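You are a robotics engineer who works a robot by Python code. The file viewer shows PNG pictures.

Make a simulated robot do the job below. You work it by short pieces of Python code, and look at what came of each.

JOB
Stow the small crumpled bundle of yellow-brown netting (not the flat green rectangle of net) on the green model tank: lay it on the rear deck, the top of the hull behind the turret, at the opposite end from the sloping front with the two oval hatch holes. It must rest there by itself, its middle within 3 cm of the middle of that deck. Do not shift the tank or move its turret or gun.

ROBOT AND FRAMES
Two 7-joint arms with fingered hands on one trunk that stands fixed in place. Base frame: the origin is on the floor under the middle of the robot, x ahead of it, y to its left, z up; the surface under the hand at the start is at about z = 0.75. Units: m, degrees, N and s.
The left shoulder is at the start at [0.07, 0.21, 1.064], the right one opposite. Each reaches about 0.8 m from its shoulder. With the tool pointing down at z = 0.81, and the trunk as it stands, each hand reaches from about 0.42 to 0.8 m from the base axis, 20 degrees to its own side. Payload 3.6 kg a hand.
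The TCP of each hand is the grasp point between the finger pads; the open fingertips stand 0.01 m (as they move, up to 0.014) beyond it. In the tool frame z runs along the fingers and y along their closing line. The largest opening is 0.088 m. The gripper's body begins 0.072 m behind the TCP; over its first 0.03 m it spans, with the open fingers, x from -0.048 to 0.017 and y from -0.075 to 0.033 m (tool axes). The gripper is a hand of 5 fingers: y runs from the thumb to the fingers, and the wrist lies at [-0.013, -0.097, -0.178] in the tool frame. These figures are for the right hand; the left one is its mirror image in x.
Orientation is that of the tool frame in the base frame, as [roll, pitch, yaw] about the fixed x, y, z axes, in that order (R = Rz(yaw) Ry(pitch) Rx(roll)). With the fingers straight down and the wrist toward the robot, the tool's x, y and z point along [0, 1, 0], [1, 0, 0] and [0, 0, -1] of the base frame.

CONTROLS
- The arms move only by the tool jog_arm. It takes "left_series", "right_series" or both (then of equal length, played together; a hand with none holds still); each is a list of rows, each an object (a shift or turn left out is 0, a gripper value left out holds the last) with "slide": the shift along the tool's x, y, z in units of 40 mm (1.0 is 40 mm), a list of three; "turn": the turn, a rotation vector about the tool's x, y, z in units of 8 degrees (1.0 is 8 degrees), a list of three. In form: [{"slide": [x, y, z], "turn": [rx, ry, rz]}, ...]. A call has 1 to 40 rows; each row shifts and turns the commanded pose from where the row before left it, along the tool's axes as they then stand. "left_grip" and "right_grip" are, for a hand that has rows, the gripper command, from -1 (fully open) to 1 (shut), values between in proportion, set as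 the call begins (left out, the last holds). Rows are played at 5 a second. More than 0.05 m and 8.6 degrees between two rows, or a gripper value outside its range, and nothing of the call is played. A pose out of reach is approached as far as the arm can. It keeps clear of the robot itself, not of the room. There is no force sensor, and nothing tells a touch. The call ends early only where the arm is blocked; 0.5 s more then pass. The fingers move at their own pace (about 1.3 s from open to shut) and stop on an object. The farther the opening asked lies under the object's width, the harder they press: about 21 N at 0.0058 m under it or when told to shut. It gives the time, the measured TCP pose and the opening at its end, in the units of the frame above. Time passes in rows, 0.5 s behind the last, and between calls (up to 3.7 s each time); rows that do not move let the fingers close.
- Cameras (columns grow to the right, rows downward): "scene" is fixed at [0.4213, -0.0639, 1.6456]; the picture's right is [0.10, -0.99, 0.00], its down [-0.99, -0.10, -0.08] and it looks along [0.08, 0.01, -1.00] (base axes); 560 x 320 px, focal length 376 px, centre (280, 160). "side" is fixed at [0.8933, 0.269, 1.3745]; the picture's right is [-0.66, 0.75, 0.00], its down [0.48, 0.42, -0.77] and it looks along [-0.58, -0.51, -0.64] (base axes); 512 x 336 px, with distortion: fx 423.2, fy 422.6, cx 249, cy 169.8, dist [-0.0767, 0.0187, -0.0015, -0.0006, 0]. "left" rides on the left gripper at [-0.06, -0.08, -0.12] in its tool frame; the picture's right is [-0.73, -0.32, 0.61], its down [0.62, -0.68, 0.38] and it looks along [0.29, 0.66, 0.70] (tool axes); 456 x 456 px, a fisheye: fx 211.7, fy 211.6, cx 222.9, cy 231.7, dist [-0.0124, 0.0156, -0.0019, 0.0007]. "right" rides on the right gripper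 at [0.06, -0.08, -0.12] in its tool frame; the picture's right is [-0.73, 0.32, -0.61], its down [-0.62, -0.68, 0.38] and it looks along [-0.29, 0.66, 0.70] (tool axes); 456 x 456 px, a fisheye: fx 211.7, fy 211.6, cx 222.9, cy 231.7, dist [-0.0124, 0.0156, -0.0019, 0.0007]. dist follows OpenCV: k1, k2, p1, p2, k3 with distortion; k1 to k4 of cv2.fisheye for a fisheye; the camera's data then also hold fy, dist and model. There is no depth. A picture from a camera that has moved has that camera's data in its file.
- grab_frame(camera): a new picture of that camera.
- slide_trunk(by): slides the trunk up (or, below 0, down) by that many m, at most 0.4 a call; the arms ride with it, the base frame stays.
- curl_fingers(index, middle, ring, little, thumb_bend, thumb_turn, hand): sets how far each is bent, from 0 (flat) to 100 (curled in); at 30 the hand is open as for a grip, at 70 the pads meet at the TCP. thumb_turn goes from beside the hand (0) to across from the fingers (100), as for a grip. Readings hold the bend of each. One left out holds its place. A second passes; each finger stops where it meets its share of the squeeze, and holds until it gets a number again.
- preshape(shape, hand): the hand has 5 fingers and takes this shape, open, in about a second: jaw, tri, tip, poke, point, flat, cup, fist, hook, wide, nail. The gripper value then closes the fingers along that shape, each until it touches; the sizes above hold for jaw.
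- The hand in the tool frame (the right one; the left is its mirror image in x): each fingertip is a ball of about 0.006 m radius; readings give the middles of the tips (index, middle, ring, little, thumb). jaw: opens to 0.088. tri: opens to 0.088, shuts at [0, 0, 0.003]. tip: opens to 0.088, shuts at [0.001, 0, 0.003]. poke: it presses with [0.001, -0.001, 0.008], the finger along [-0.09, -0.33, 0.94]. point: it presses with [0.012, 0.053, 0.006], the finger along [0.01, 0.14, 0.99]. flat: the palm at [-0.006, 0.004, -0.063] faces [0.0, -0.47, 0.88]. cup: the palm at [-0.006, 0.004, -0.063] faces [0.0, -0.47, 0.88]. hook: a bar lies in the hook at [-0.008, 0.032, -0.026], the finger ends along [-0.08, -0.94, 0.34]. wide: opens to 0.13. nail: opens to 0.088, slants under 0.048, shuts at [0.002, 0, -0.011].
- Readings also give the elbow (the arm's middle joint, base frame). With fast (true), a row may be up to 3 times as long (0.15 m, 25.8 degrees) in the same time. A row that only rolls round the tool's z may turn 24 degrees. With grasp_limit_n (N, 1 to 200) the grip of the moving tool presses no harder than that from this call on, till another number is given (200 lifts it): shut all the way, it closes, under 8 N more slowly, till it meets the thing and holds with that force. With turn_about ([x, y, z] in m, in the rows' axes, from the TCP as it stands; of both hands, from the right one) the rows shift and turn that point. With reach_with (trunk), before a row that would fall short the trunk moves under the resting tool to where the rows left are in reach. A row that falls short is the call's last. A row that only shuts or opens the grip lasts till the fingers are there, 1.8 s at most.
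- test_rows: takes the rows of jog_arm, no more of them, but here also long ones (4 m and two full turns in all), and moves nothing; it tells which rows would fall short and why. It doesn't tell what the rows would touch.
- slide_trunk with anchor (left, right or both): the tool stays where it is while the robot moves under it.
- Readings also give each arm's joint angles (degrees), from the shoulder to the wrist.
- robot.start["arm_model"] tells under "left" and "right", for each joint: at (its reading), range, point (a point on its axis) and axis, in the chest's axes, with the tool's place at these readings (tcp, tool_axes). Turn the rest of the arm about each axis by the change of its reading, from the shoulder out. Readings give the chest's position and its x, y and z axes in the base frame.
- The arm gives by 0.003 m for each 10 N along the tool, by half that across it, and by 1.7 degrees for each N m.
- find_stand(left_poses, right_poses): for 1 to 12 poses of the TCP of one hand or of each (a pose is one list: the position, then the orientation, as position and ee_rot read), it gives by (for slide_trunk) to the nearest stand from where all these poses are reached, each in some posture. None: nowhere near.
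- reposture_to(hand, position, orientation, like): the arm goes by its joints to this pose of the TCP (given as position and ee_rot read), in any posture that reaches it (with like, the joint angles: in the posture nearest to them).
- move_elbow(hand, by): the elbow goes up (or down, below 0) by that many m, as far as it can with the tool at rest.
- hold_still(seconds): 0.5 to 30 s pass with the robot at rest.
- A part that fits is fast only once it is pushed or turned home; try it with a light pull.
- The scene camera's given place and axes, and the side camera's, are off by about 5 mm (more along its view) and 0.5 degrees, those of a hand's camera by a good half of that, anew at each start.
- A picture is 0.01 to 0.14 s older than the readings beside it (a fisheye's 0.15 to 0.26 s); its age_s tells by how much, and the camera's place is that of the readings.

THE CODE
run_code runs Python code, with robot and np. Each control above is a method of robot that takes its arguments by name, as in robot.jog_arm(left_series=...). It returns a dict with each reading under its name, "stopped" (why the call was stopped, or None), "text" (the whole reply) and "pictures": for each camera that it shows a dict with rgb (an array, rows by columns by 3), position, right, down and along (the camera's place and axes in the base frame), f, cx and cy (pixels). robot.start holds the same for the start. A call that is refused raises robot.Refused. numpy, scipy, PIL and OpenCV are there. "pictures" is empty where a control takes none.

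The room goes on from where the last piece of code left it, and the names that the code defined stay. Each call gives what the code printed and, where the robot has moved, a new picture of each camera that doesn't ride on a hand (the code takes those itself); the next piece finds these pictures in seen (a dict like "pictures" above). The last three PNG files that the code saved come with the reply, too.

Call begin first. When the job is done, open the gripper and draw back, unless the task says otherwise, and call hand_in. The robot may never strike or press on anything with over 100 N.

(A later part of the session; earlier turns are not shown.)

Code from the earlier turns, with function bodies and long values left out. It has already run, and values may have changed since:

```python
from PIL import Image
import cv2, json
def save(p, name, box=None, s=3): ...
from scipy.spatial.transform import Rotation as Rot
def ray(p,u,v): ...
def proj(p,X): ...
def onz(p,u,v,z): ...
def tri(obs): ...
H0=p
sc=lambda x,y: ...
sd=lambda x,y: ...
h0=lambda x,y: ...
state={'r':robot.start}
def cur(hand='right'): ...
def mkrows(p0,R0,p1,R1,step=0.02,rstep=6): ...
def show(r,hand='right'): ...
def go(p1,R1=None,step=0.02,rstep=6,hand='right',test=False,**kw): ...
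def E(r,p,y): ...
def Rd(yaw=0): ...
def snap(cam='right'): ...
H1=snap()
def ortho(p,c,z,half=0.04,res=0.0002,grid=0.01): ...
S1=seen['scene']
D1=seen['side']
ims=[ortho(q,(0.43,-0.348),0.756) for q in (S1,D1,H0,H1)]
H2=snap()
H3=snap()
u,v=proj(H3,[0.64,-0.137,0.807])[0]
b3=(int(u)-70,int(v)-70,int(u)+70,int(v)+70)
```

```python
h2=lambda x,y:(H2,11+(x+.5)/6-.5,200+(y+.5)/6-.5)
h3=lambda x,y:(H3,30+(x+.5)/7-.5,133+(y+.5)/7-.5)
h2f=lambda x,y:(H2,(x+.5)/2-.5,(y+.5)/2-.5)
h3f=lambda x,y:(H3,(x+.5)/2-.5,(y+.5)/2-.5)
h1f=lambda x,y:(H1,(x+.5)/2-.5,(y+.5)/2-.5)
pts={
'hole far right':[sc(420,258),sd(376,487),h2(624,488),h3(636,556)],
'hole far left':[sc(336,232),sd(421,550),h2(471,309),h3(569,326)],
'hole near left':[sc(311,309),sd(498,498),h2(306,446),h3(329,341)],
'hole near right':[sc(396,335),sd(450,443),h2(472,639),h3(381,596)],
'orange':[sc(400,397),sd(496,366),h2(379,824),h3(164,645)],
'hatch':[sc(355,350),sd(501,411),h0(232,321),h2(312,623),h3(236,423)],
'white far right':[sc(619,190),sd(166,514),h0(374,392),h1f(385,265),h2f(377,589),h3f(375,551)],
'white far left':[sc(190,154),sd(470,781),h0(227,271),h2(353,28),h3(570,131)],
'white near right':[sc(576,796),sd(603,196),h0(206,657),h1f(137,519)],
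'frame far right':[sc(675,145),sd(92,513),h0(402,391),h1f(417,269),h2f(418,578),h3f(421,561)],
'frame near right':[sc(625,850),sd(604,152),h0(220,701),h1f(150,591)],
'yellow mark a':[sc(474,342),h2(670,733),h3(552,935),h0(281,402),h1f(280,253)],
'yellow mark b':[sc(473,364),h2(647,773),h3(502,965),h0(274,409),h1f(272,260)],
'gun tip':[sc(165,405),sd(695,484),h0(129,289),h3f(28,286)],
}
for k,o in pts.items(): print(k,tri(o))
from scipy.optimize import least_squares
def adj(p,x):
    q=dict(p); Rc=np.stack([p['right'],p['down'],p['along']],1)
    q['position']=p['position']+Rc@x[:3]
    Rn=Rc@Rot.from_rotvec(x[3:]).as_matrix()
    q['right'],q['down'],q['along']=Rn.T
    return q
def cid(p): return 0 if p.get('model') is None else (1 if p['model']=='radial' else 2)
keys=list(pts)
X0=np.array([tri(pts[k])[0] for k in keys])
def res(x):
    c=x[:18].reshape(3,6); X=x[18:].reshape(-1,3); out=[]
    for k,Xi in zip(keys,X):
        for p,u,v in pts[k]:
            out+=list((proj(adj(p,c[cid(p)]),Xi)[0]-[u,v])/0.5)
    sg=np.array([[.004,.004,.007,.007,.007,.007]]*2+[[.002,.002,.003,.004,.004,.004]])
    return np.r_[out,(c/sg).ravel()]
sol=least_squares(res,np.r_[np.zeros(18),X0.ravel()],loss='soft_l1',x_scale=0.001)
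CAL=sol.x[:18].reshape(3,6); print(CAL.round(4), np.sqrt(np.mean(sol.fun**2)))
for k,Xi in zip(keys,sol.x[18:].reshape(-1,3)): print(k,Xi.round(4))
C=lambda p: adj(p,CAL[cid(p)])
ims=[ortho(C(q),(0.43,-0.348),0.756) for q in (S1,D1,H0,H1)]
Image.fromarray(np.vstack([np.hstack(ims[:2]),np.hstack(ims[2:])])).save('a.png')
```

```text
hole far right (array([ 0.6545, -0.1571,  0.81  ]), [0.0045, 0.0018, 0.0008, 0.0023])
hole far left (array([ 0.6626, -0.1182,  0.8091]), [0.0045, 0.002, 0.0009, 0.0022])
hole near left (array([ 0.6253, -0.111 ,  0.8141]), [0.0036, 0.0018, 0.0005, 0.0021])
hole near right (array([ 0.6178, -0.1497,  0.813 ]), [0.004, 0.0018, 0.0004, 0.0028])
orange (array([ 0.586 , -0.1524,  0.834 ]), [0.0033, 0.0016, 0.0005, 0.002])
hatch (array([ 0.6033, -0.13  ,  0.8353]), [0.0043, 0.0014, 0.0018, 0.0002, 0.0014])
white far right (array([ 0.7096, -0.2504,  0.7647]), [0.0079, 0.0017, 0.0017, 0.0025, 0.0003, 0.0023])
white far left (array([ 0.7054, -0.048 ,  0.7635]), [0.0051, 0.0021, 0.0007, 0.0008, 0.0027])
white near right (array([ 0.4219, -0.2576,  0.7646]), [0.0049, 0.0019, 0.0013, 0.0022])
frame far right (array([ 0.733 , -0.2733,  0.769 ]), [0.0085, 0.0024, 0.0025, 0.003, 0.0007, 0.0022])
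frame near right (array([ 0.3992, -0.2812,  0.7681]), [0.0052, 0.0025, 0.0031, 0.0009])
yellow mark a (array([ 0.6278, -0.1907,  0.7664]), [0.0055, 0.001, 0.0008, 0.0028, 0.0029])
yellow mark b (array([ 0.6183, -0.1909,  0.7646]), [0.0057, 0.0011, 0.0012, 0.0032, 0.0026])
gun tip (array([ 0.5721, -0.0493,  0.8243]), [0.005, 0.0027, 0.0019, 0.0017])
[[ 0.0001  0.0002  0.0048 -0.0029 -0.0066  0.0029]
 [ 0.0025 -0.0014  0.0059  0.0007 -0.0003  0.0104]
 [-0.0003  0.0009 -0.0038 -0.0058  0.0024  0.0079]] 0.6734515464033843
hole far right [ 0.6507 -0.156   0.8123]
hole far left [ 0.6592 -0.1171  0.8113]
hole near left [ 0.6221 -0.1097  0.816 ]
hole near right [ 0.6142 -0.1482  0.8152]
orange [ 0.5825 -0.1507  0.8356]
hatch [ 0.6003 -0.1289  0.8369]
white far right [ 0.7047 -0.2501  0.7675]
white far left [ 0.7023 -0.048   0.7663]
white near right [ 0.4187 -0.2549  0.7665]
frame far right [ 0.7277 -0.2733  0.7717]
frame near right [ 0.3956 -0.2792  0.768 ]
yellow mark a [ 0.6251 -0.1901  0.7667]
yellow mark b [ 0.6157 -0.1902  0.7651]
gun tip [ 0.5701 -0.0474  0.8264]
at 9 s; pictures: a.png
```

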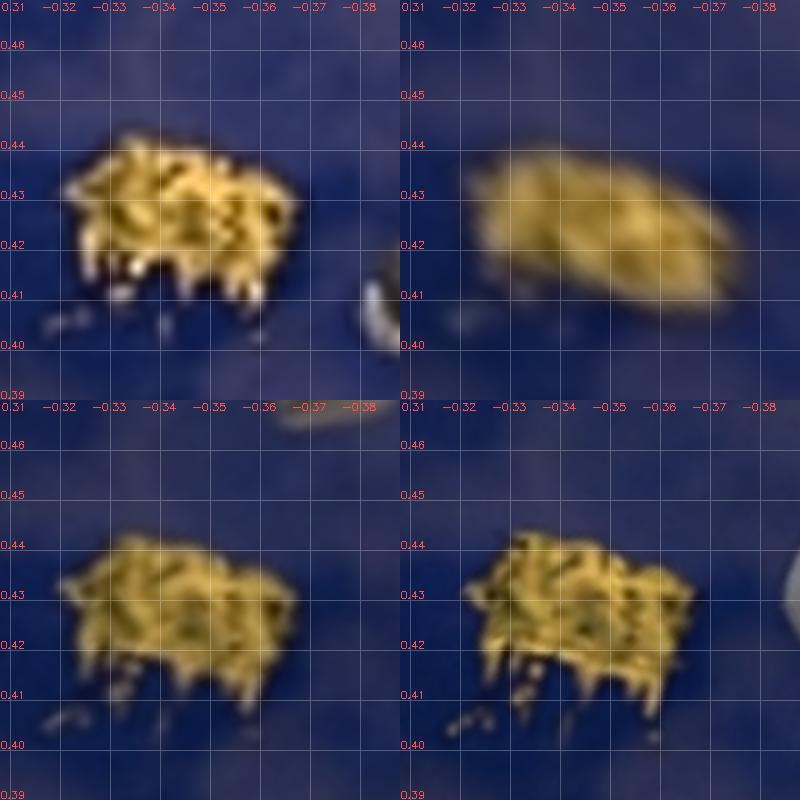

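```python
r=go([0.55,-0.33,0.88],Rd(0))
r=go([0.43,-0.345,0.83],Rd(-13))
r=robot.preshape(shape='tri',hand='right'); state['r']=r
r=robot.jog_arm(right_series=[{}]*3,right_grip=-0.2); state['r']=r
r=go([0.43,-0.345,0.80],Rd(-13),step=0.01)
print(r['right_fingertips'],r['right_bend'])
H4=snap()
def tips(r):
    p,R=np.array(r['right_position']),E(*r['right_ee_rot'])
    return p+R.apply(np.array(r['right_fingertips']))
def overlay(p,X,name,box,s,col=(255,0,0),X2=None,cam2=None):
    im=Image.fromarray(np.asarray(p['rgb']).astype(np.uint8)).crop(box); im=np.array(im.resize((im.width*s,im.height*s),Image.LANCZOS))
    for q,cl in ((p,(255,0,0)),(C(p),(0,255,0))):
        for Xi,(u,v) in zip(X,proj(q,X)):
            rad=0.006/np.linalg.norm(Xi-q['position'])*q['f']*s
            cv2.circle(im,(int((u-box[0]+.5)*s),int((v-box[1]+.5)*s)),int(rad),cl,1)
    Image.fromarray(im).save(name)
R4=r
overlay(H4,tips(r),'a.png',(120,180,300,360),5)
```

```text
t 12.2 stopped None [0.5532, -0.3298, 0.8787] [179.9, -0.2, 89.9] w 0.0877 q [93.3, 70.4, -96.9, 106.5, -115.1, 57.1, -135.5] elbow [0.198, -0.4914, 1.0771]
t 14.1 stopped None [0.4287, -0.3442, 0.8303] [-179.9, -0.1, 77.1] w 0.0877 q [86.0, 88.7, -98.4, 133.0, -133.2, 63.9, -111.2] elbow [0.1051, -0.5174, 1.0598]
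t 17.7 stopped None [0.4282, -0.346, 0.8027] [-179.8, -0.1, 77.2] w 0.0526 q [82.4, 87.4, -100.6, 131.1, -138.3, 60.5, -108.2] elbow [0.1104, -0.512, 1.0553]
[[0.0068, 0.0314, 0.0031], [-0.0072, 0.0315, 0.003], [-0.0209, -0.0063, -0.0471], [-0.0313, -0.0069, -0.0523], [0.0011, -0.0333, 0.0024]] [46.0, 46.0, 95.0, 96.0, 46.0, 99.0]
at 18 s; pictures: scene, side, a.png
```

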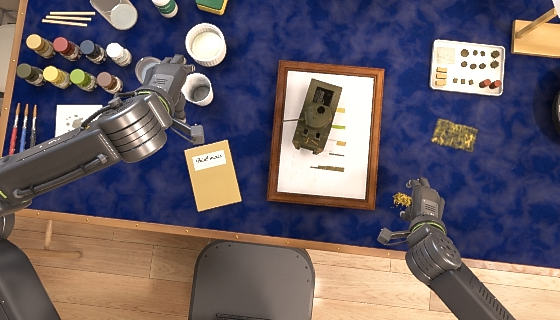

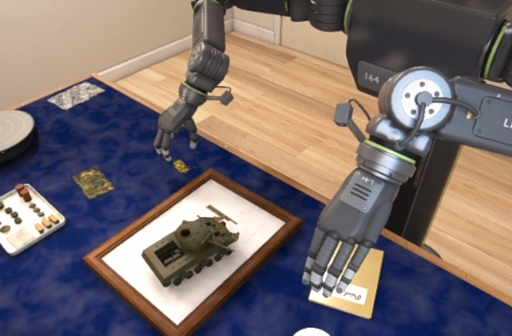

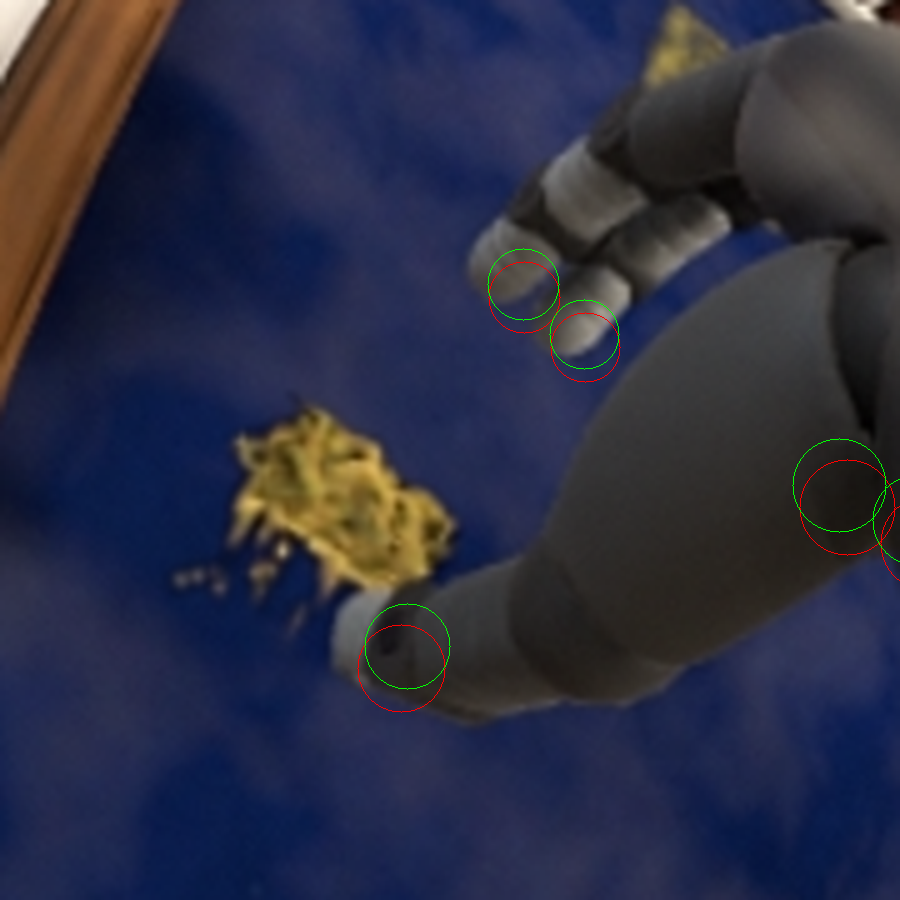

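```python
h1=lambda x,y:(H1,97+(x+.5)/8-.5,260+(y+.5)/8-.5)
h4=lambda x,y:(H4,120+(x+.5)/5-.5,180+(y+.5)/5-.5)
def fromortho(p,c,z,i,j,half=0.04,res=0.0002):
    u,v=proj(p,[c[0]+half-j*res,c[1]+half-i*res,z])[0]; return (p,u,v)
so=lambda i,j: fromortho(S1,(0.43,-0.348),0.756,i,j)
ho=lambda i,j: fromortho(H0,(0.43,-0.348),0.756,i,j-400)
pts['speckA']=[h1(127,431),h4(181,579),so(90,312),ho(55,704)]
pts['speckC']=[h1(285,425),h4(283,550),so(177,247)]
pts['b left']=[h1(258,265),h4(241,442),so(107,172),ho(68,567)]
pts['b right']=[h1(540,452),h4(453,526),so(335,184),ho(294,575)]
pts['b dark']=[h1(378,412),h4(349,524)]
keys=list(pts)
X0=np.array([tri(pts[k])[0] for k in keys])
T4=tips(R4)
fix=[(h4(505,268),T4[0]),(h4(577,322),T4[1]),(h4(373,638),T4[4])]
def res2(x):
    c=x[:18].reshape(3,6)
    o=[(proj(adj(p,c[2]),X)[0]-[u,v])/1.0 for (p,u,v),X in fix]
    return np.r_[res(x),np.ravel(o)]
sol=least_squares(res2,np.r_[np.zeros(18),X0.ravel()],loss='soft_l1',x_scale=0.001)
CAL=sol.x[:18].reshape(3,6); print(CAL.round(4), np.sqrt(np.mean(sol.fun**2)),sol.fun[-6:])
XP={}
for k,Xi in zip(keys,sol.x[18:].reshape(-1,3)): print(k,Xi.round(4)); XP[k]=Xi
S4=seen['scene'];D4=seen['side']
overlay(D4,T4,'a.png',(140,115,220,185),12)
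overlay(S4,T4,'b.png',(375,165,455,235),12)
ims=[ortho(C(q),(0.43,-0.348),0.758) for q in (S1,H0,H1,H4)]
Image.fromarray(np.vstack([np.hstack(ims[:2]),np.hstack(ims[2:])])).save('c.png')
```

```text
[[ 0.0011  0.0004  0.0058 -0.0019 -0.0052  0.0036]
 [ 0.0015 -0.0027  0.0088 -0.0001 -0.0014  0.0137]
 [ 0.0011  0.0025 -0.0038 -0.0022  0.0053  0.0091]] 0.7694538275185402 [ 1.40548069  2.03796245 -0.88424964  1.13919441  4.17689841  0.14307958]
hole far right [ 0.651  -0.158   0.8138]
hole far left [ 0.6595 -0.1193  0.8128]
hole near left [ 0.6225 -0.1119  0.8174]
hole near right [ 0.6146 -0.1502  0.8166]
orange [ 0.583  -0.1528  0.8367]
hatch [ 0.6007 -0.131   0.8381]
white far right [ 0.7049 -0.2518  0.7695]
white far left [ 0.7027 -0.0504  0.7681]
white near right [ 0.4192 -0.257   0.7666]
frame far right [ 0.7277 -0.2749  0.7738]
frame near right [ 0.396  -0.2812  0.768 ]
yellow mark a [ 0.6257 -0.192   0.7681]
yellow mark b [ 0.6164 -0.1921  0.7662]
gun tip [ 0.5708 -0.0495  0.8273]
speckA [ 0.4051 -0.3207  0.755 ]
speckC [ 0.4171 -0.3376  0.7542]
b left [ 0.4329 -0.3242  0.7548]
b right [ 0.4307 -0.3664  0.7624]
b dark [ 0.4237 -0.3455  0.7619]
at 18 s; pictures: a.png, b.png, c.png
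```

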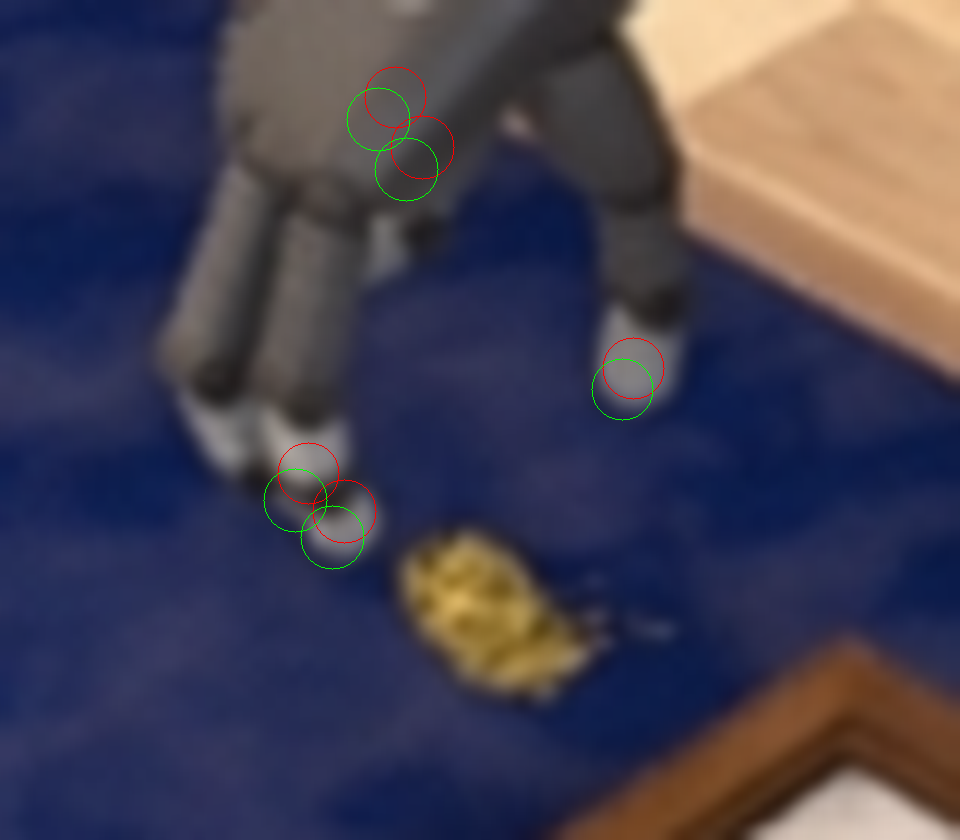

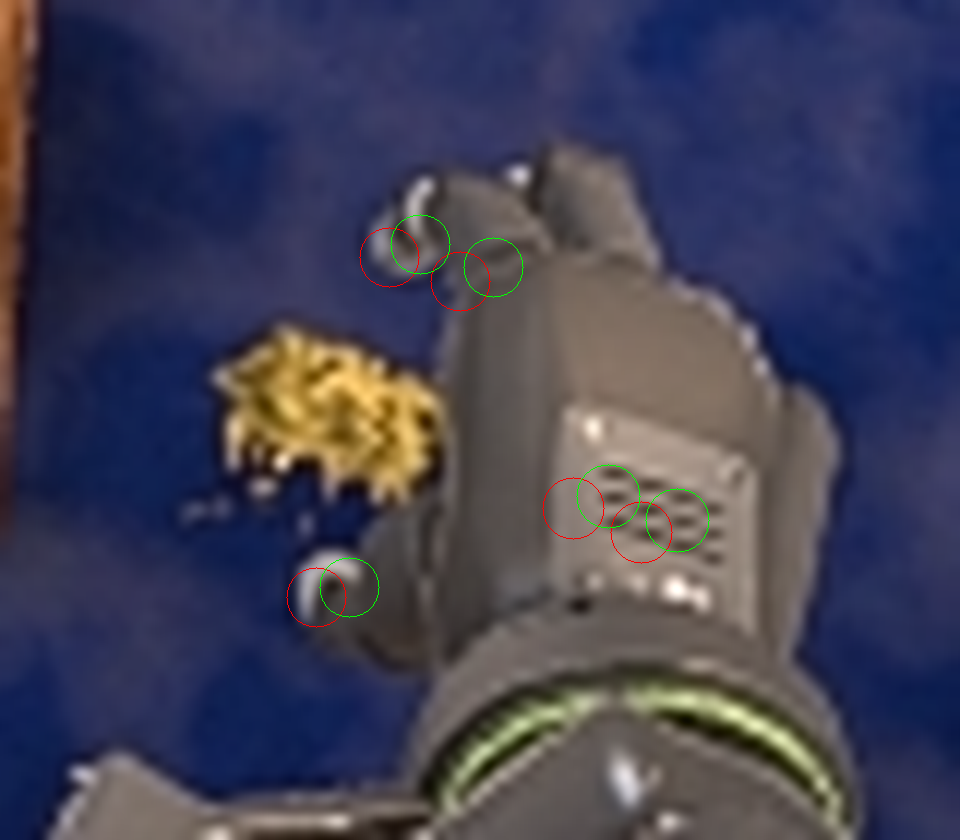

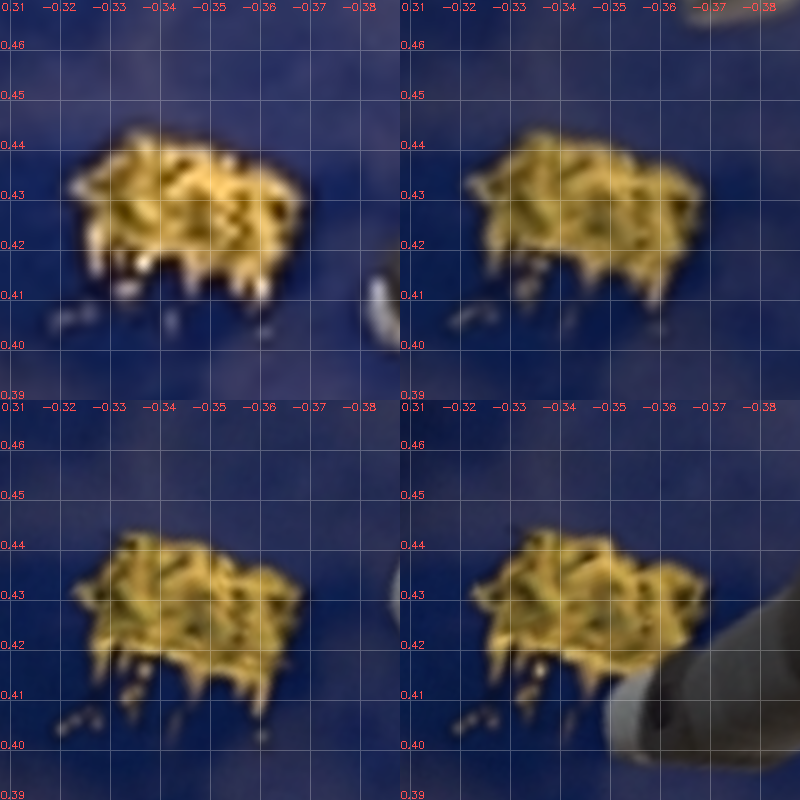

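```python
d4=lambda x,y:(D4,140+(x+.5)/12-.5,115+(y+.5)/12-.5)
s4=lambda x,y:(S4,375+(x+.5)/12-.5,165+(y+.5)/12-.5)
fix=[(h4(505,268),T4[0]),(h4(577,322),T4[1]),(h4(380,640),T4[4]),(d4(345,520),T4[0]),(d4(637,376),T4[4]),(s4(404,243),T4[0]),(s4(335,583),T4[4])]
iw=[keys.index(k) for k in ('white far right','white far left','white near right','yellow mark a','yellow mark b')]
def res2(x):
    c=x[:18].reshape(3,6); X=x[18:].reshape(-1,3)
    o=[(proj(adj(p,c[cid(p)]),Xi)[0]-[u,v])/(1.5 if cid(p)==2 else 0.4) for (p,u,v),Xi in fix]
    return np.r_[res(x),(X[iw,2]-X[iw,2].mean())/0.0003,np.ravel(o)]
sol=least_squares(res2,np.r_[np.zeros(18),X0.ravel()],loss='soft_l1',x_scale=0.001)
CAL=sol.x[:18].reshape(3,6); print(CAL.round(4), np.sqrt(np.mean(sol.fun**2)),sol.fun[-14:].round(1))
for k,Xi in zip(keys,sol.x[18:].reshape(-1,3)): print(k,Xi.round(4)); XP[k]=Xi
r=go([0.4295,-0.3455,0.78],Rd(-13),step=0.006)
r=robot.hold_still(seconds=0.5); state['r']=r; show(r)
r=go([0.4295,-0.3455,0.768],Rd(-13),step=0.004)
r=robot.hold_still(seconds=0.5); state['r']=r; show(r)
H5=snap(); D5=snap('side')
overlay(H5,tips(r),'a.png',(140,180,300,340),6)
overlay(D5,tips(r),'b.png',(140,125,220,195),12)
```

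```text
[[ 0.0021  0.0003  0.0042 -0.002  -0.006   0.0025]
 [ 0.0012 -0.0052  0.0092 -0.004  -0.003   0.0073]
 [ 0.0009  0.0028 -0.0022 -0.0028  0.0044  0.0083]] 0.7744524117975454 [ 1.2  1.1 -0.3  0.6  1.9  0.1 -0.5  1.1 -0.6  0.4  2.4  0.3  1.8  0.9]
hole far right [ 0.6517 -0.1583  0.8124]
hole far left [ 0.6602 -0.1196  0.8115]
hole near left [ 0.6231 -0.1124  0.8162]
hole near right [ 0.6153 -0.1506  0.8154]
orange [ 0.5837 -0.1532  0.8357]
hatch [ 0.6013 -0.1315  0.837 ]
white far right [ 0.7064 -0.2525  0.7664]
white far left [ 0.7033 -0.0505  0.7663]
white near right [ 0.4197 -0.2576  0.7662]
frame far right [ 0.7291 -0.2754  0.7715]
frame near right [ 0.3967 -0.2818  0.7666]
yellow mark a [ 0.6265 -0.1923  0.7663]
yellow mark b [ 0.6166 -0.1925  0.7661]
gun tip [ 0.5712 -0.0501  0.8264]
speckA [ 0.4055 -0.3211  0.7543]
speckC [ 0.4175 -0.3381  0.7535]
b left [ 0.4333 -0.3246  0.754 ]
b right [ 0.4313 -0.367   0.7611]
b dark [ 0.4242 -0.346   0.7608]
t 18.9 stopped None [0.4304, -0.3463, 0.7789] [179.7, 0.3, 77.1] w 0.0526 q [79.2, 85.9, -102.4, 129.4, -143.9, 57.9, -104.6] elbow [0.1171, -0.5149, 1.0505]
t 19.4 stopped None [0.4301, -0.346, 0.779] [179.7, 0.3, 77.1] w 0.0526 q [79.2, 85.9, -102.4, 129.5, -143.9, 58.0, -104.6] elbow [0.1171, -0.5149, 1.0505]
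t 20.4 stopped None [0.4294, -0.3457, 0.7695] [180.0, -0.3, 76.5] w 0.0526 q [77.9, 85.4, -103.0, 128.7, -145.5, 56.9, -102.7] elbow [0.1219, -0.5124, 1.0482]
t 20.9 stopped None [0.4293, -0.3455, 0.7694] [-179.9, -0.3, 76.5] w 0.0526 q [77.9, 85.3, -103.0, 128.7, -145.5, 56.9, -102.7] elbow [0.1219, -0.5124, 1.0482]
at 21 s; pictures: scene, side, a.png, b.png
```

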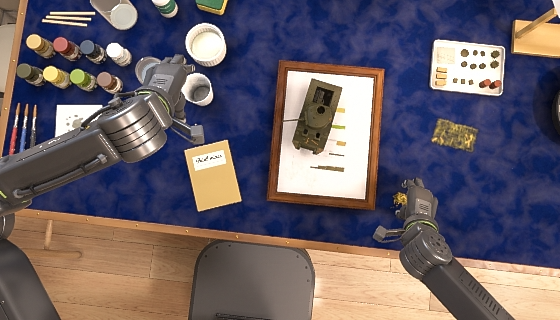

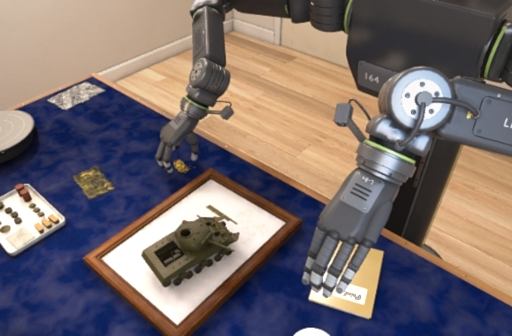

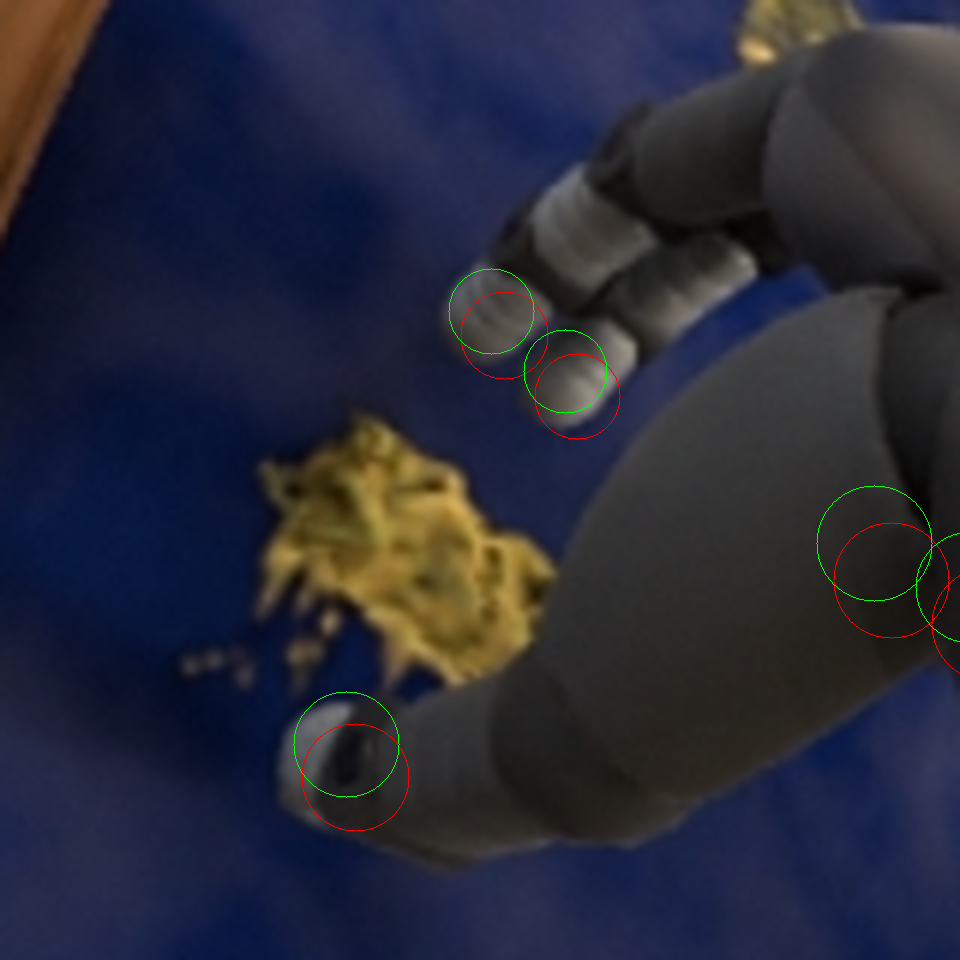

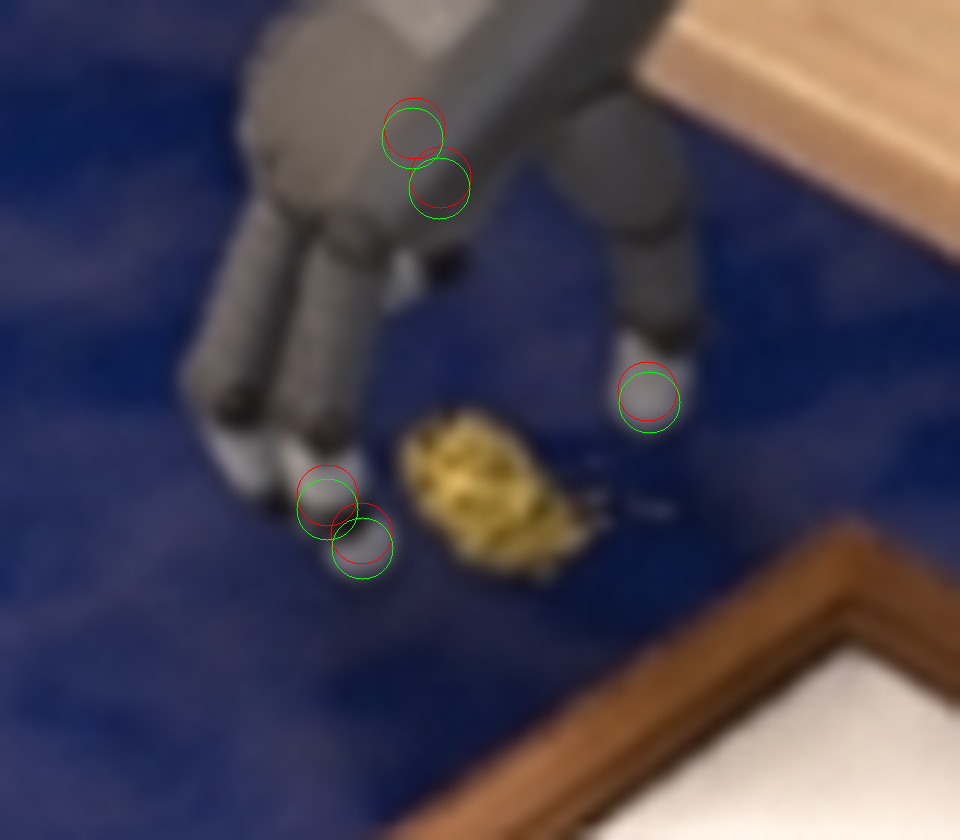

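```python
def dz(d,n=1):
    p0,R0=cur()
    row={'slide':(R0.inv().apply([0,0,d/n])/0.04).tolist()}
    r=robot.jog_arm(right_series=[row]*n+[{}]*2); state['r']=r; show(r); print(r['right_fingertips'][0],r['right_fingertips'][1],r['right_fingertips'][4]); return r
r=dz(-0.004,2)
r=dz(-0.002)
r=dz(-0.002)
H6=snap(); D6=snap('side')
overlay(H6,tips(r),'a.png',(140,180,300,340),6)
overlay(D6,tips(r),'b.png',(140,125,220,195),12)
```

```text
t 21.8 stopped None [0.4291, -0.3453, 0.7632] [-179.9, -0.3, 76.5] w 0.0526 q [77.3, 85.0, -103.3, 128.4, -146.5, 56.6, -101.9] elbow [0.1241, -0.5142, 1.0461]
[0.0068, 0.0314, 0.0031] [-0.0072, 0.0315, 0.003] [0.0011, -0.0333, 0.0024]
t 22.5 stopped None [0.4295, -0.3453, 0.7624] [-179.9, -0.3, 76.5] w 0.0526 q [77.0, 84.7, -103.4, 128.1, -146.9, 56.4, -101.6] elbow [0.1227, -0.5127, 1.0475]
[0.0068, 0.0314, 0.0031] [-0.0072, 0.0315, 0.003] [0.0011, -0.0333, 0.0024]
t 23.2 stopped None [0.4285, -0.3454, 0.7605] [180.0, -0.3, 76.5] w 0.0526 q [76.8, 84.7, -103.6, 128.0, -147.2, 56.1, -101.4] elbow [0.1227, -0.5127, 1.0475]
[0.0068, 0.0314, 0.0031] [-0.0072, 0.0315, 0.003] [0.0011, -0.0333, 0.0024]
at 23 s; pictures: scene, side, a.png, b.png
```

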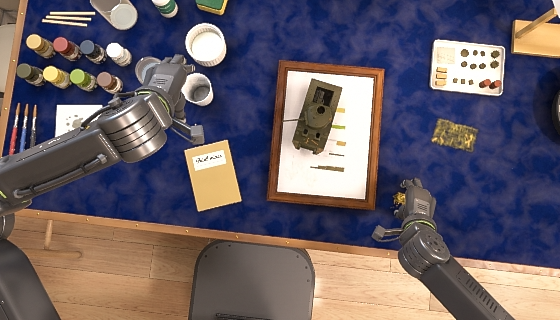

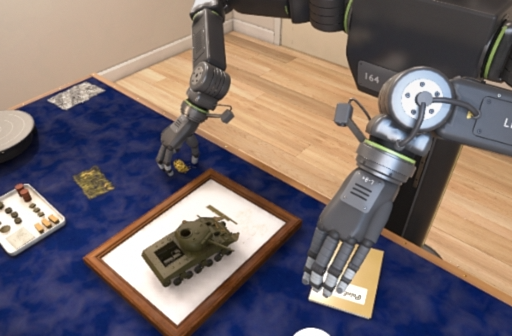

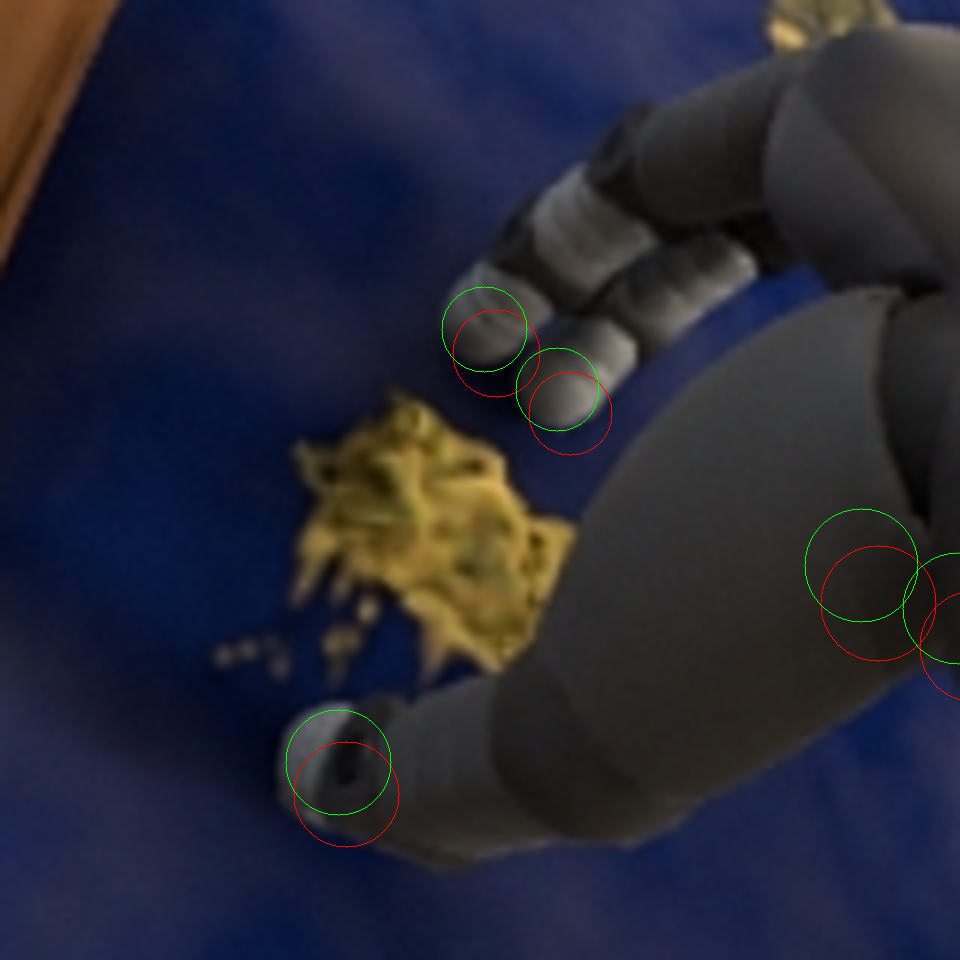

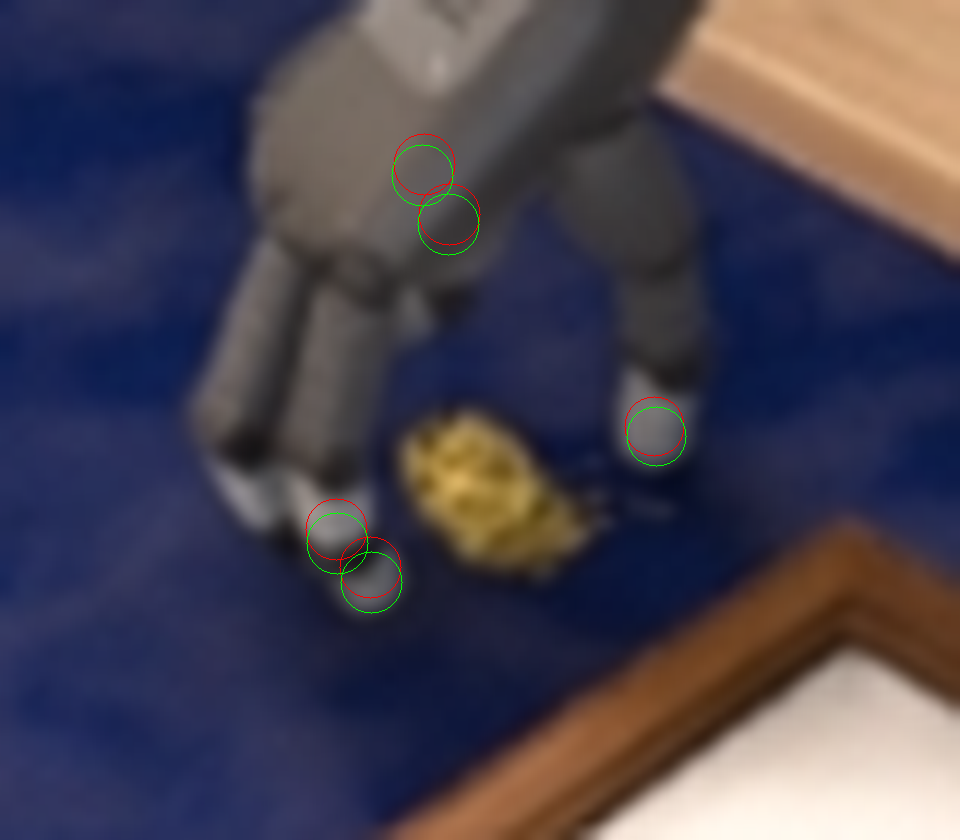

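```python
r=robot.jog_arm(right_series=[{}]*12,right_grip=1,grasp_limit_n=5); state['r']=r; show(r); print(r['right_fingertips'],r['right_bend'])
r=robot.hold_still(seconds=1); state['r']=r; show(r); print(r['right_fingertips'],r['right_bend'])
H7=snap(); D7=snap('side'); R7=r
save(H7,'a.png',(140,180,300,340),6)
save(D7,'b.png',(140,125,220,195),12)
```

```text
t 26.5 stopped None [0.4287, -0.346, 0.7622] [180.0, -0.3, 76.5] w 0.0 q [76.9, 84.7, -103.5, 128.0, -147.0, 56.3, -101.5] elbow [0.1227, -0.5127, 1.0475]
[[0.0077, 0.0003, 0.0027], [-0.0081, 0.002, 0.0036], [-0.0206, -0.0064, -0.0516], [-0.0302, -0.0065, -0.0567], [0.0005, -0.0085, 0.0042]] [70.0, 71.0, 100.0, 100.0, 70.0, 100.0]
t 27.5 stopped None [0.4287, -0.346, 0.7622] [180.0, -0.3, 76.5] w 0.0 q [76.9, 84.7, -103.5, 128.0, -147.0, 56.3, -101.5] elbow [0.1227, -0.5127, 1.0475]
[[0.0077, 0.0003, 0.0027], [-0.0081, 0.002, 0.0036], [-0.0201, -0.004, -0.0539], [-0.0316, -0.0057, -0.0579], [0.0005, -0.0085, 0.0042]] [70.0, 71.0, 100.0, 100.0, 70.0, 100.0]
at 28 s; pictures: scene, side, a.png, b.png
```

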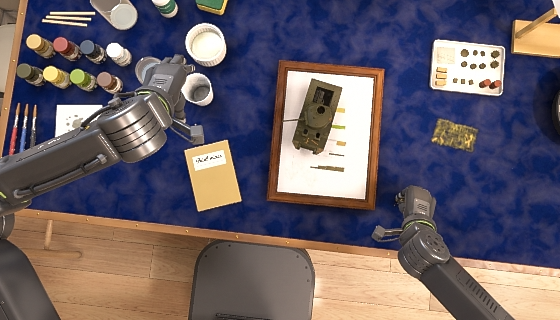

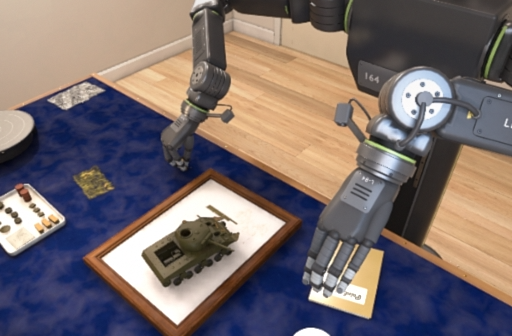

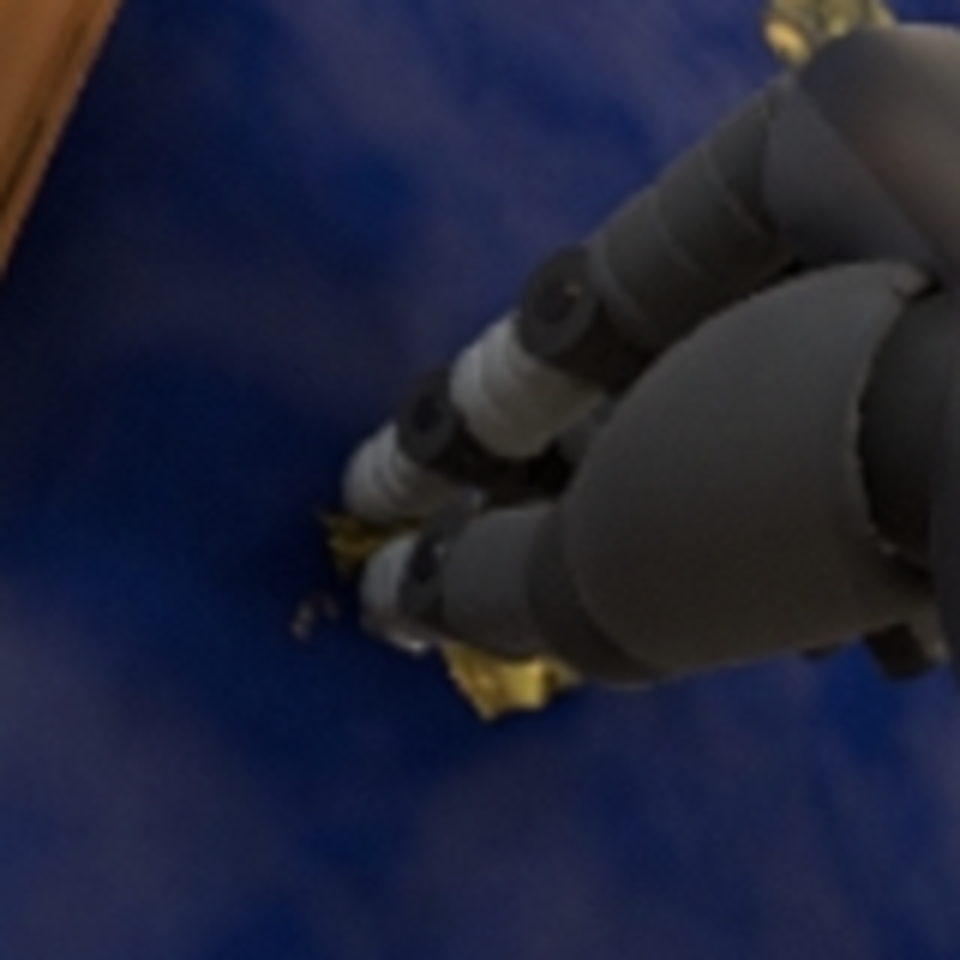

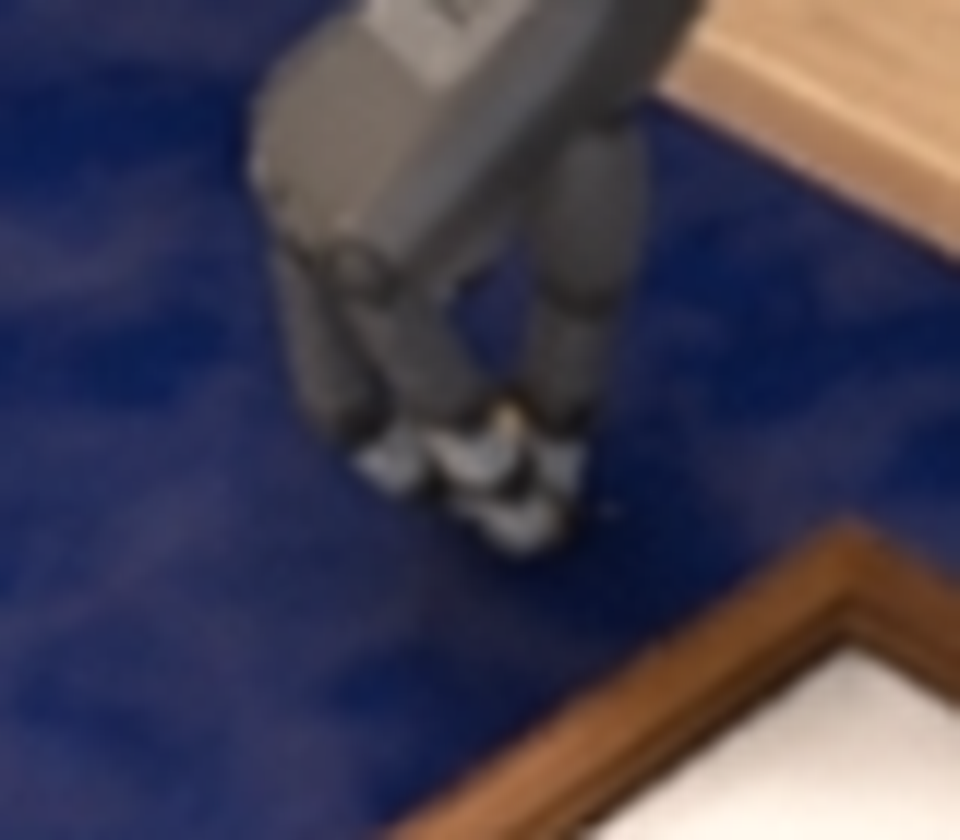

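```python
r=dz(0.025,6)
H8=snap(); D8=snap('side'); S8=snap('scene')
save(H8,'a.png',(140,180,300,340),6)
save(D8,'b.png',(140,125,220,195),12)
save(S8,'c.png',(375,165,455,235),12)
```

```text
t 29.2 stopped None [0.4277, -0.3458, 0.7854] [180.0, -0.3, 76.5] w 0.0 q [79.0, 86.6, -100.9, 130.3, -142.4, 58.7, -105.0] elbow [0.1148, -0.5131, 1.0521]
[0.0077, 0.0003, 0.0027] [-0.0081, 0.002, 0.0036] [0.0005, -0.0085, 0.0042]
at 29 s; pictures: scene, side, a.png, b.png, c.png
```

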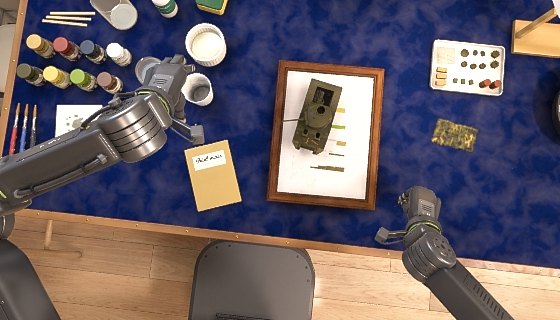

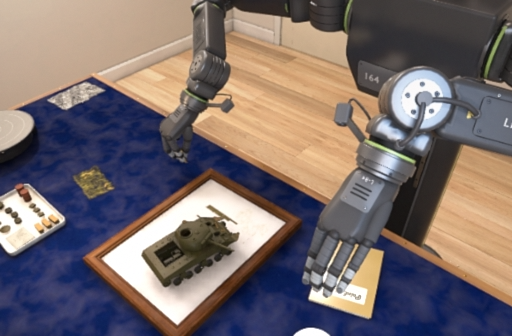

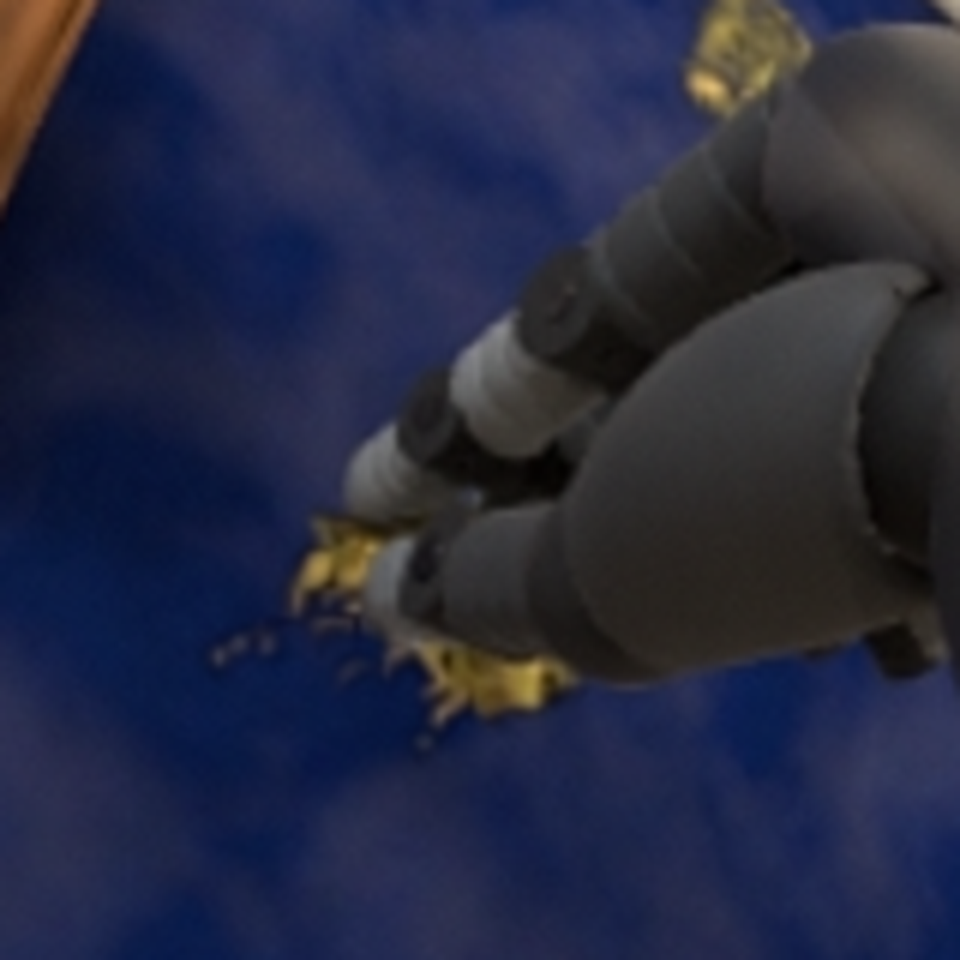

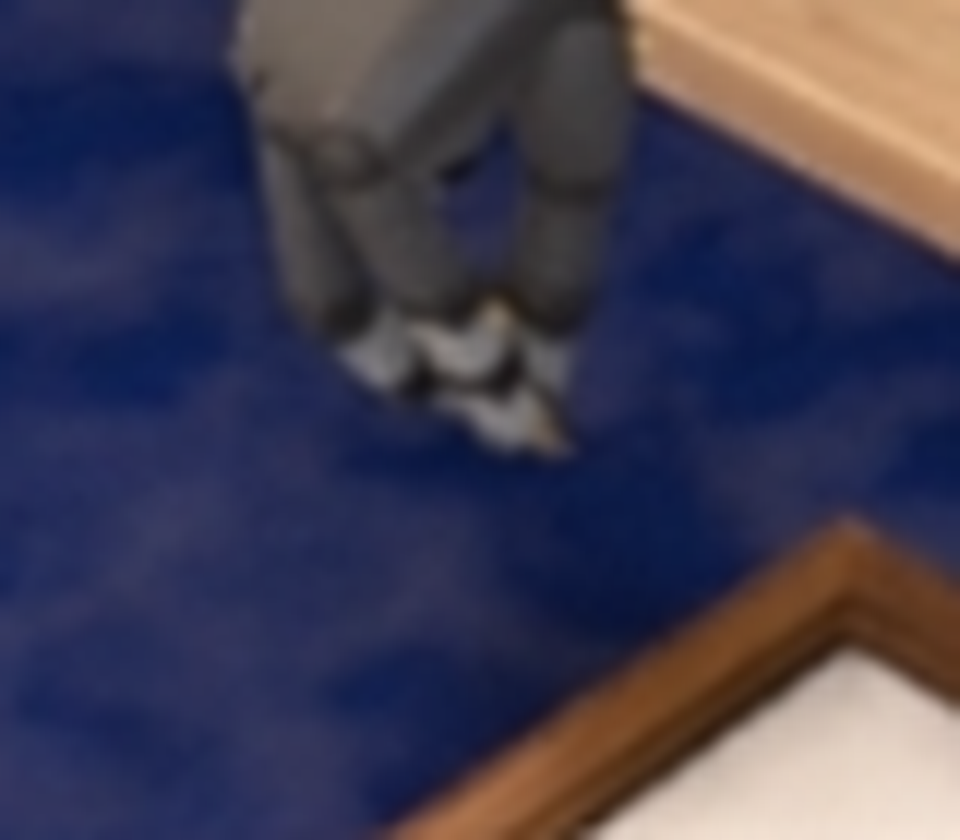

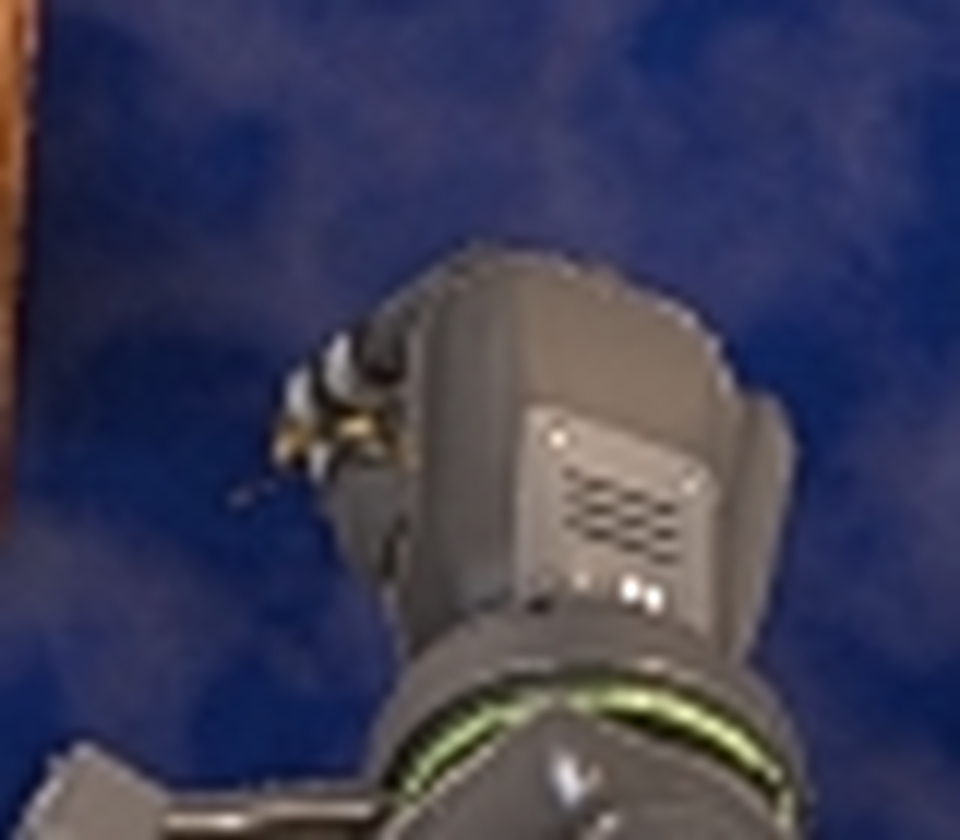

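```python
r=go([0.44,-0.34,0.86],Rd(-13),step=0.012)
go([0.50,-0.17,0.92],Rd(-11),test=True)
go([0.58,0.0,0.90],Rd(-75),hand='left',test=True)
H9=snap(); save(H9,'a.png',(140,180,300,340),6)
L0=snap('left'); save(L0,'b.png',None,2)
```

```text
t 31.1 stopped None [0.4407, -0.3393, 0.8592] [-180.0, -0.1, 77.0] w 0.0 q [86.0, 86.9, -92.0, 131.7, -127.6, 67.5, -113.9] elbow [0.1163, -0.5159, 1.0602]
every row is in reach
right fingertips at the last pose, as now bent (base frame): [[0.503, -0.163, 0.918], [0.501, -0.179, 0.917], [0.493, -0.19, 0.975], [0.49, -0.2, 0.979], [0.493, -0.169, 0.917]]
every row is in reach
left fingertips at the last pose, as now bent (base frame): [[0.587, -0.048, 0.9], [0.601, -0.045, 0.899], [0.615, -0.042, 0.903], [0.627, -0.036, 0.919], [0.566, 0.049, 0.901]]
at 31 s; pictures: scene, side, a.png, b.png
```

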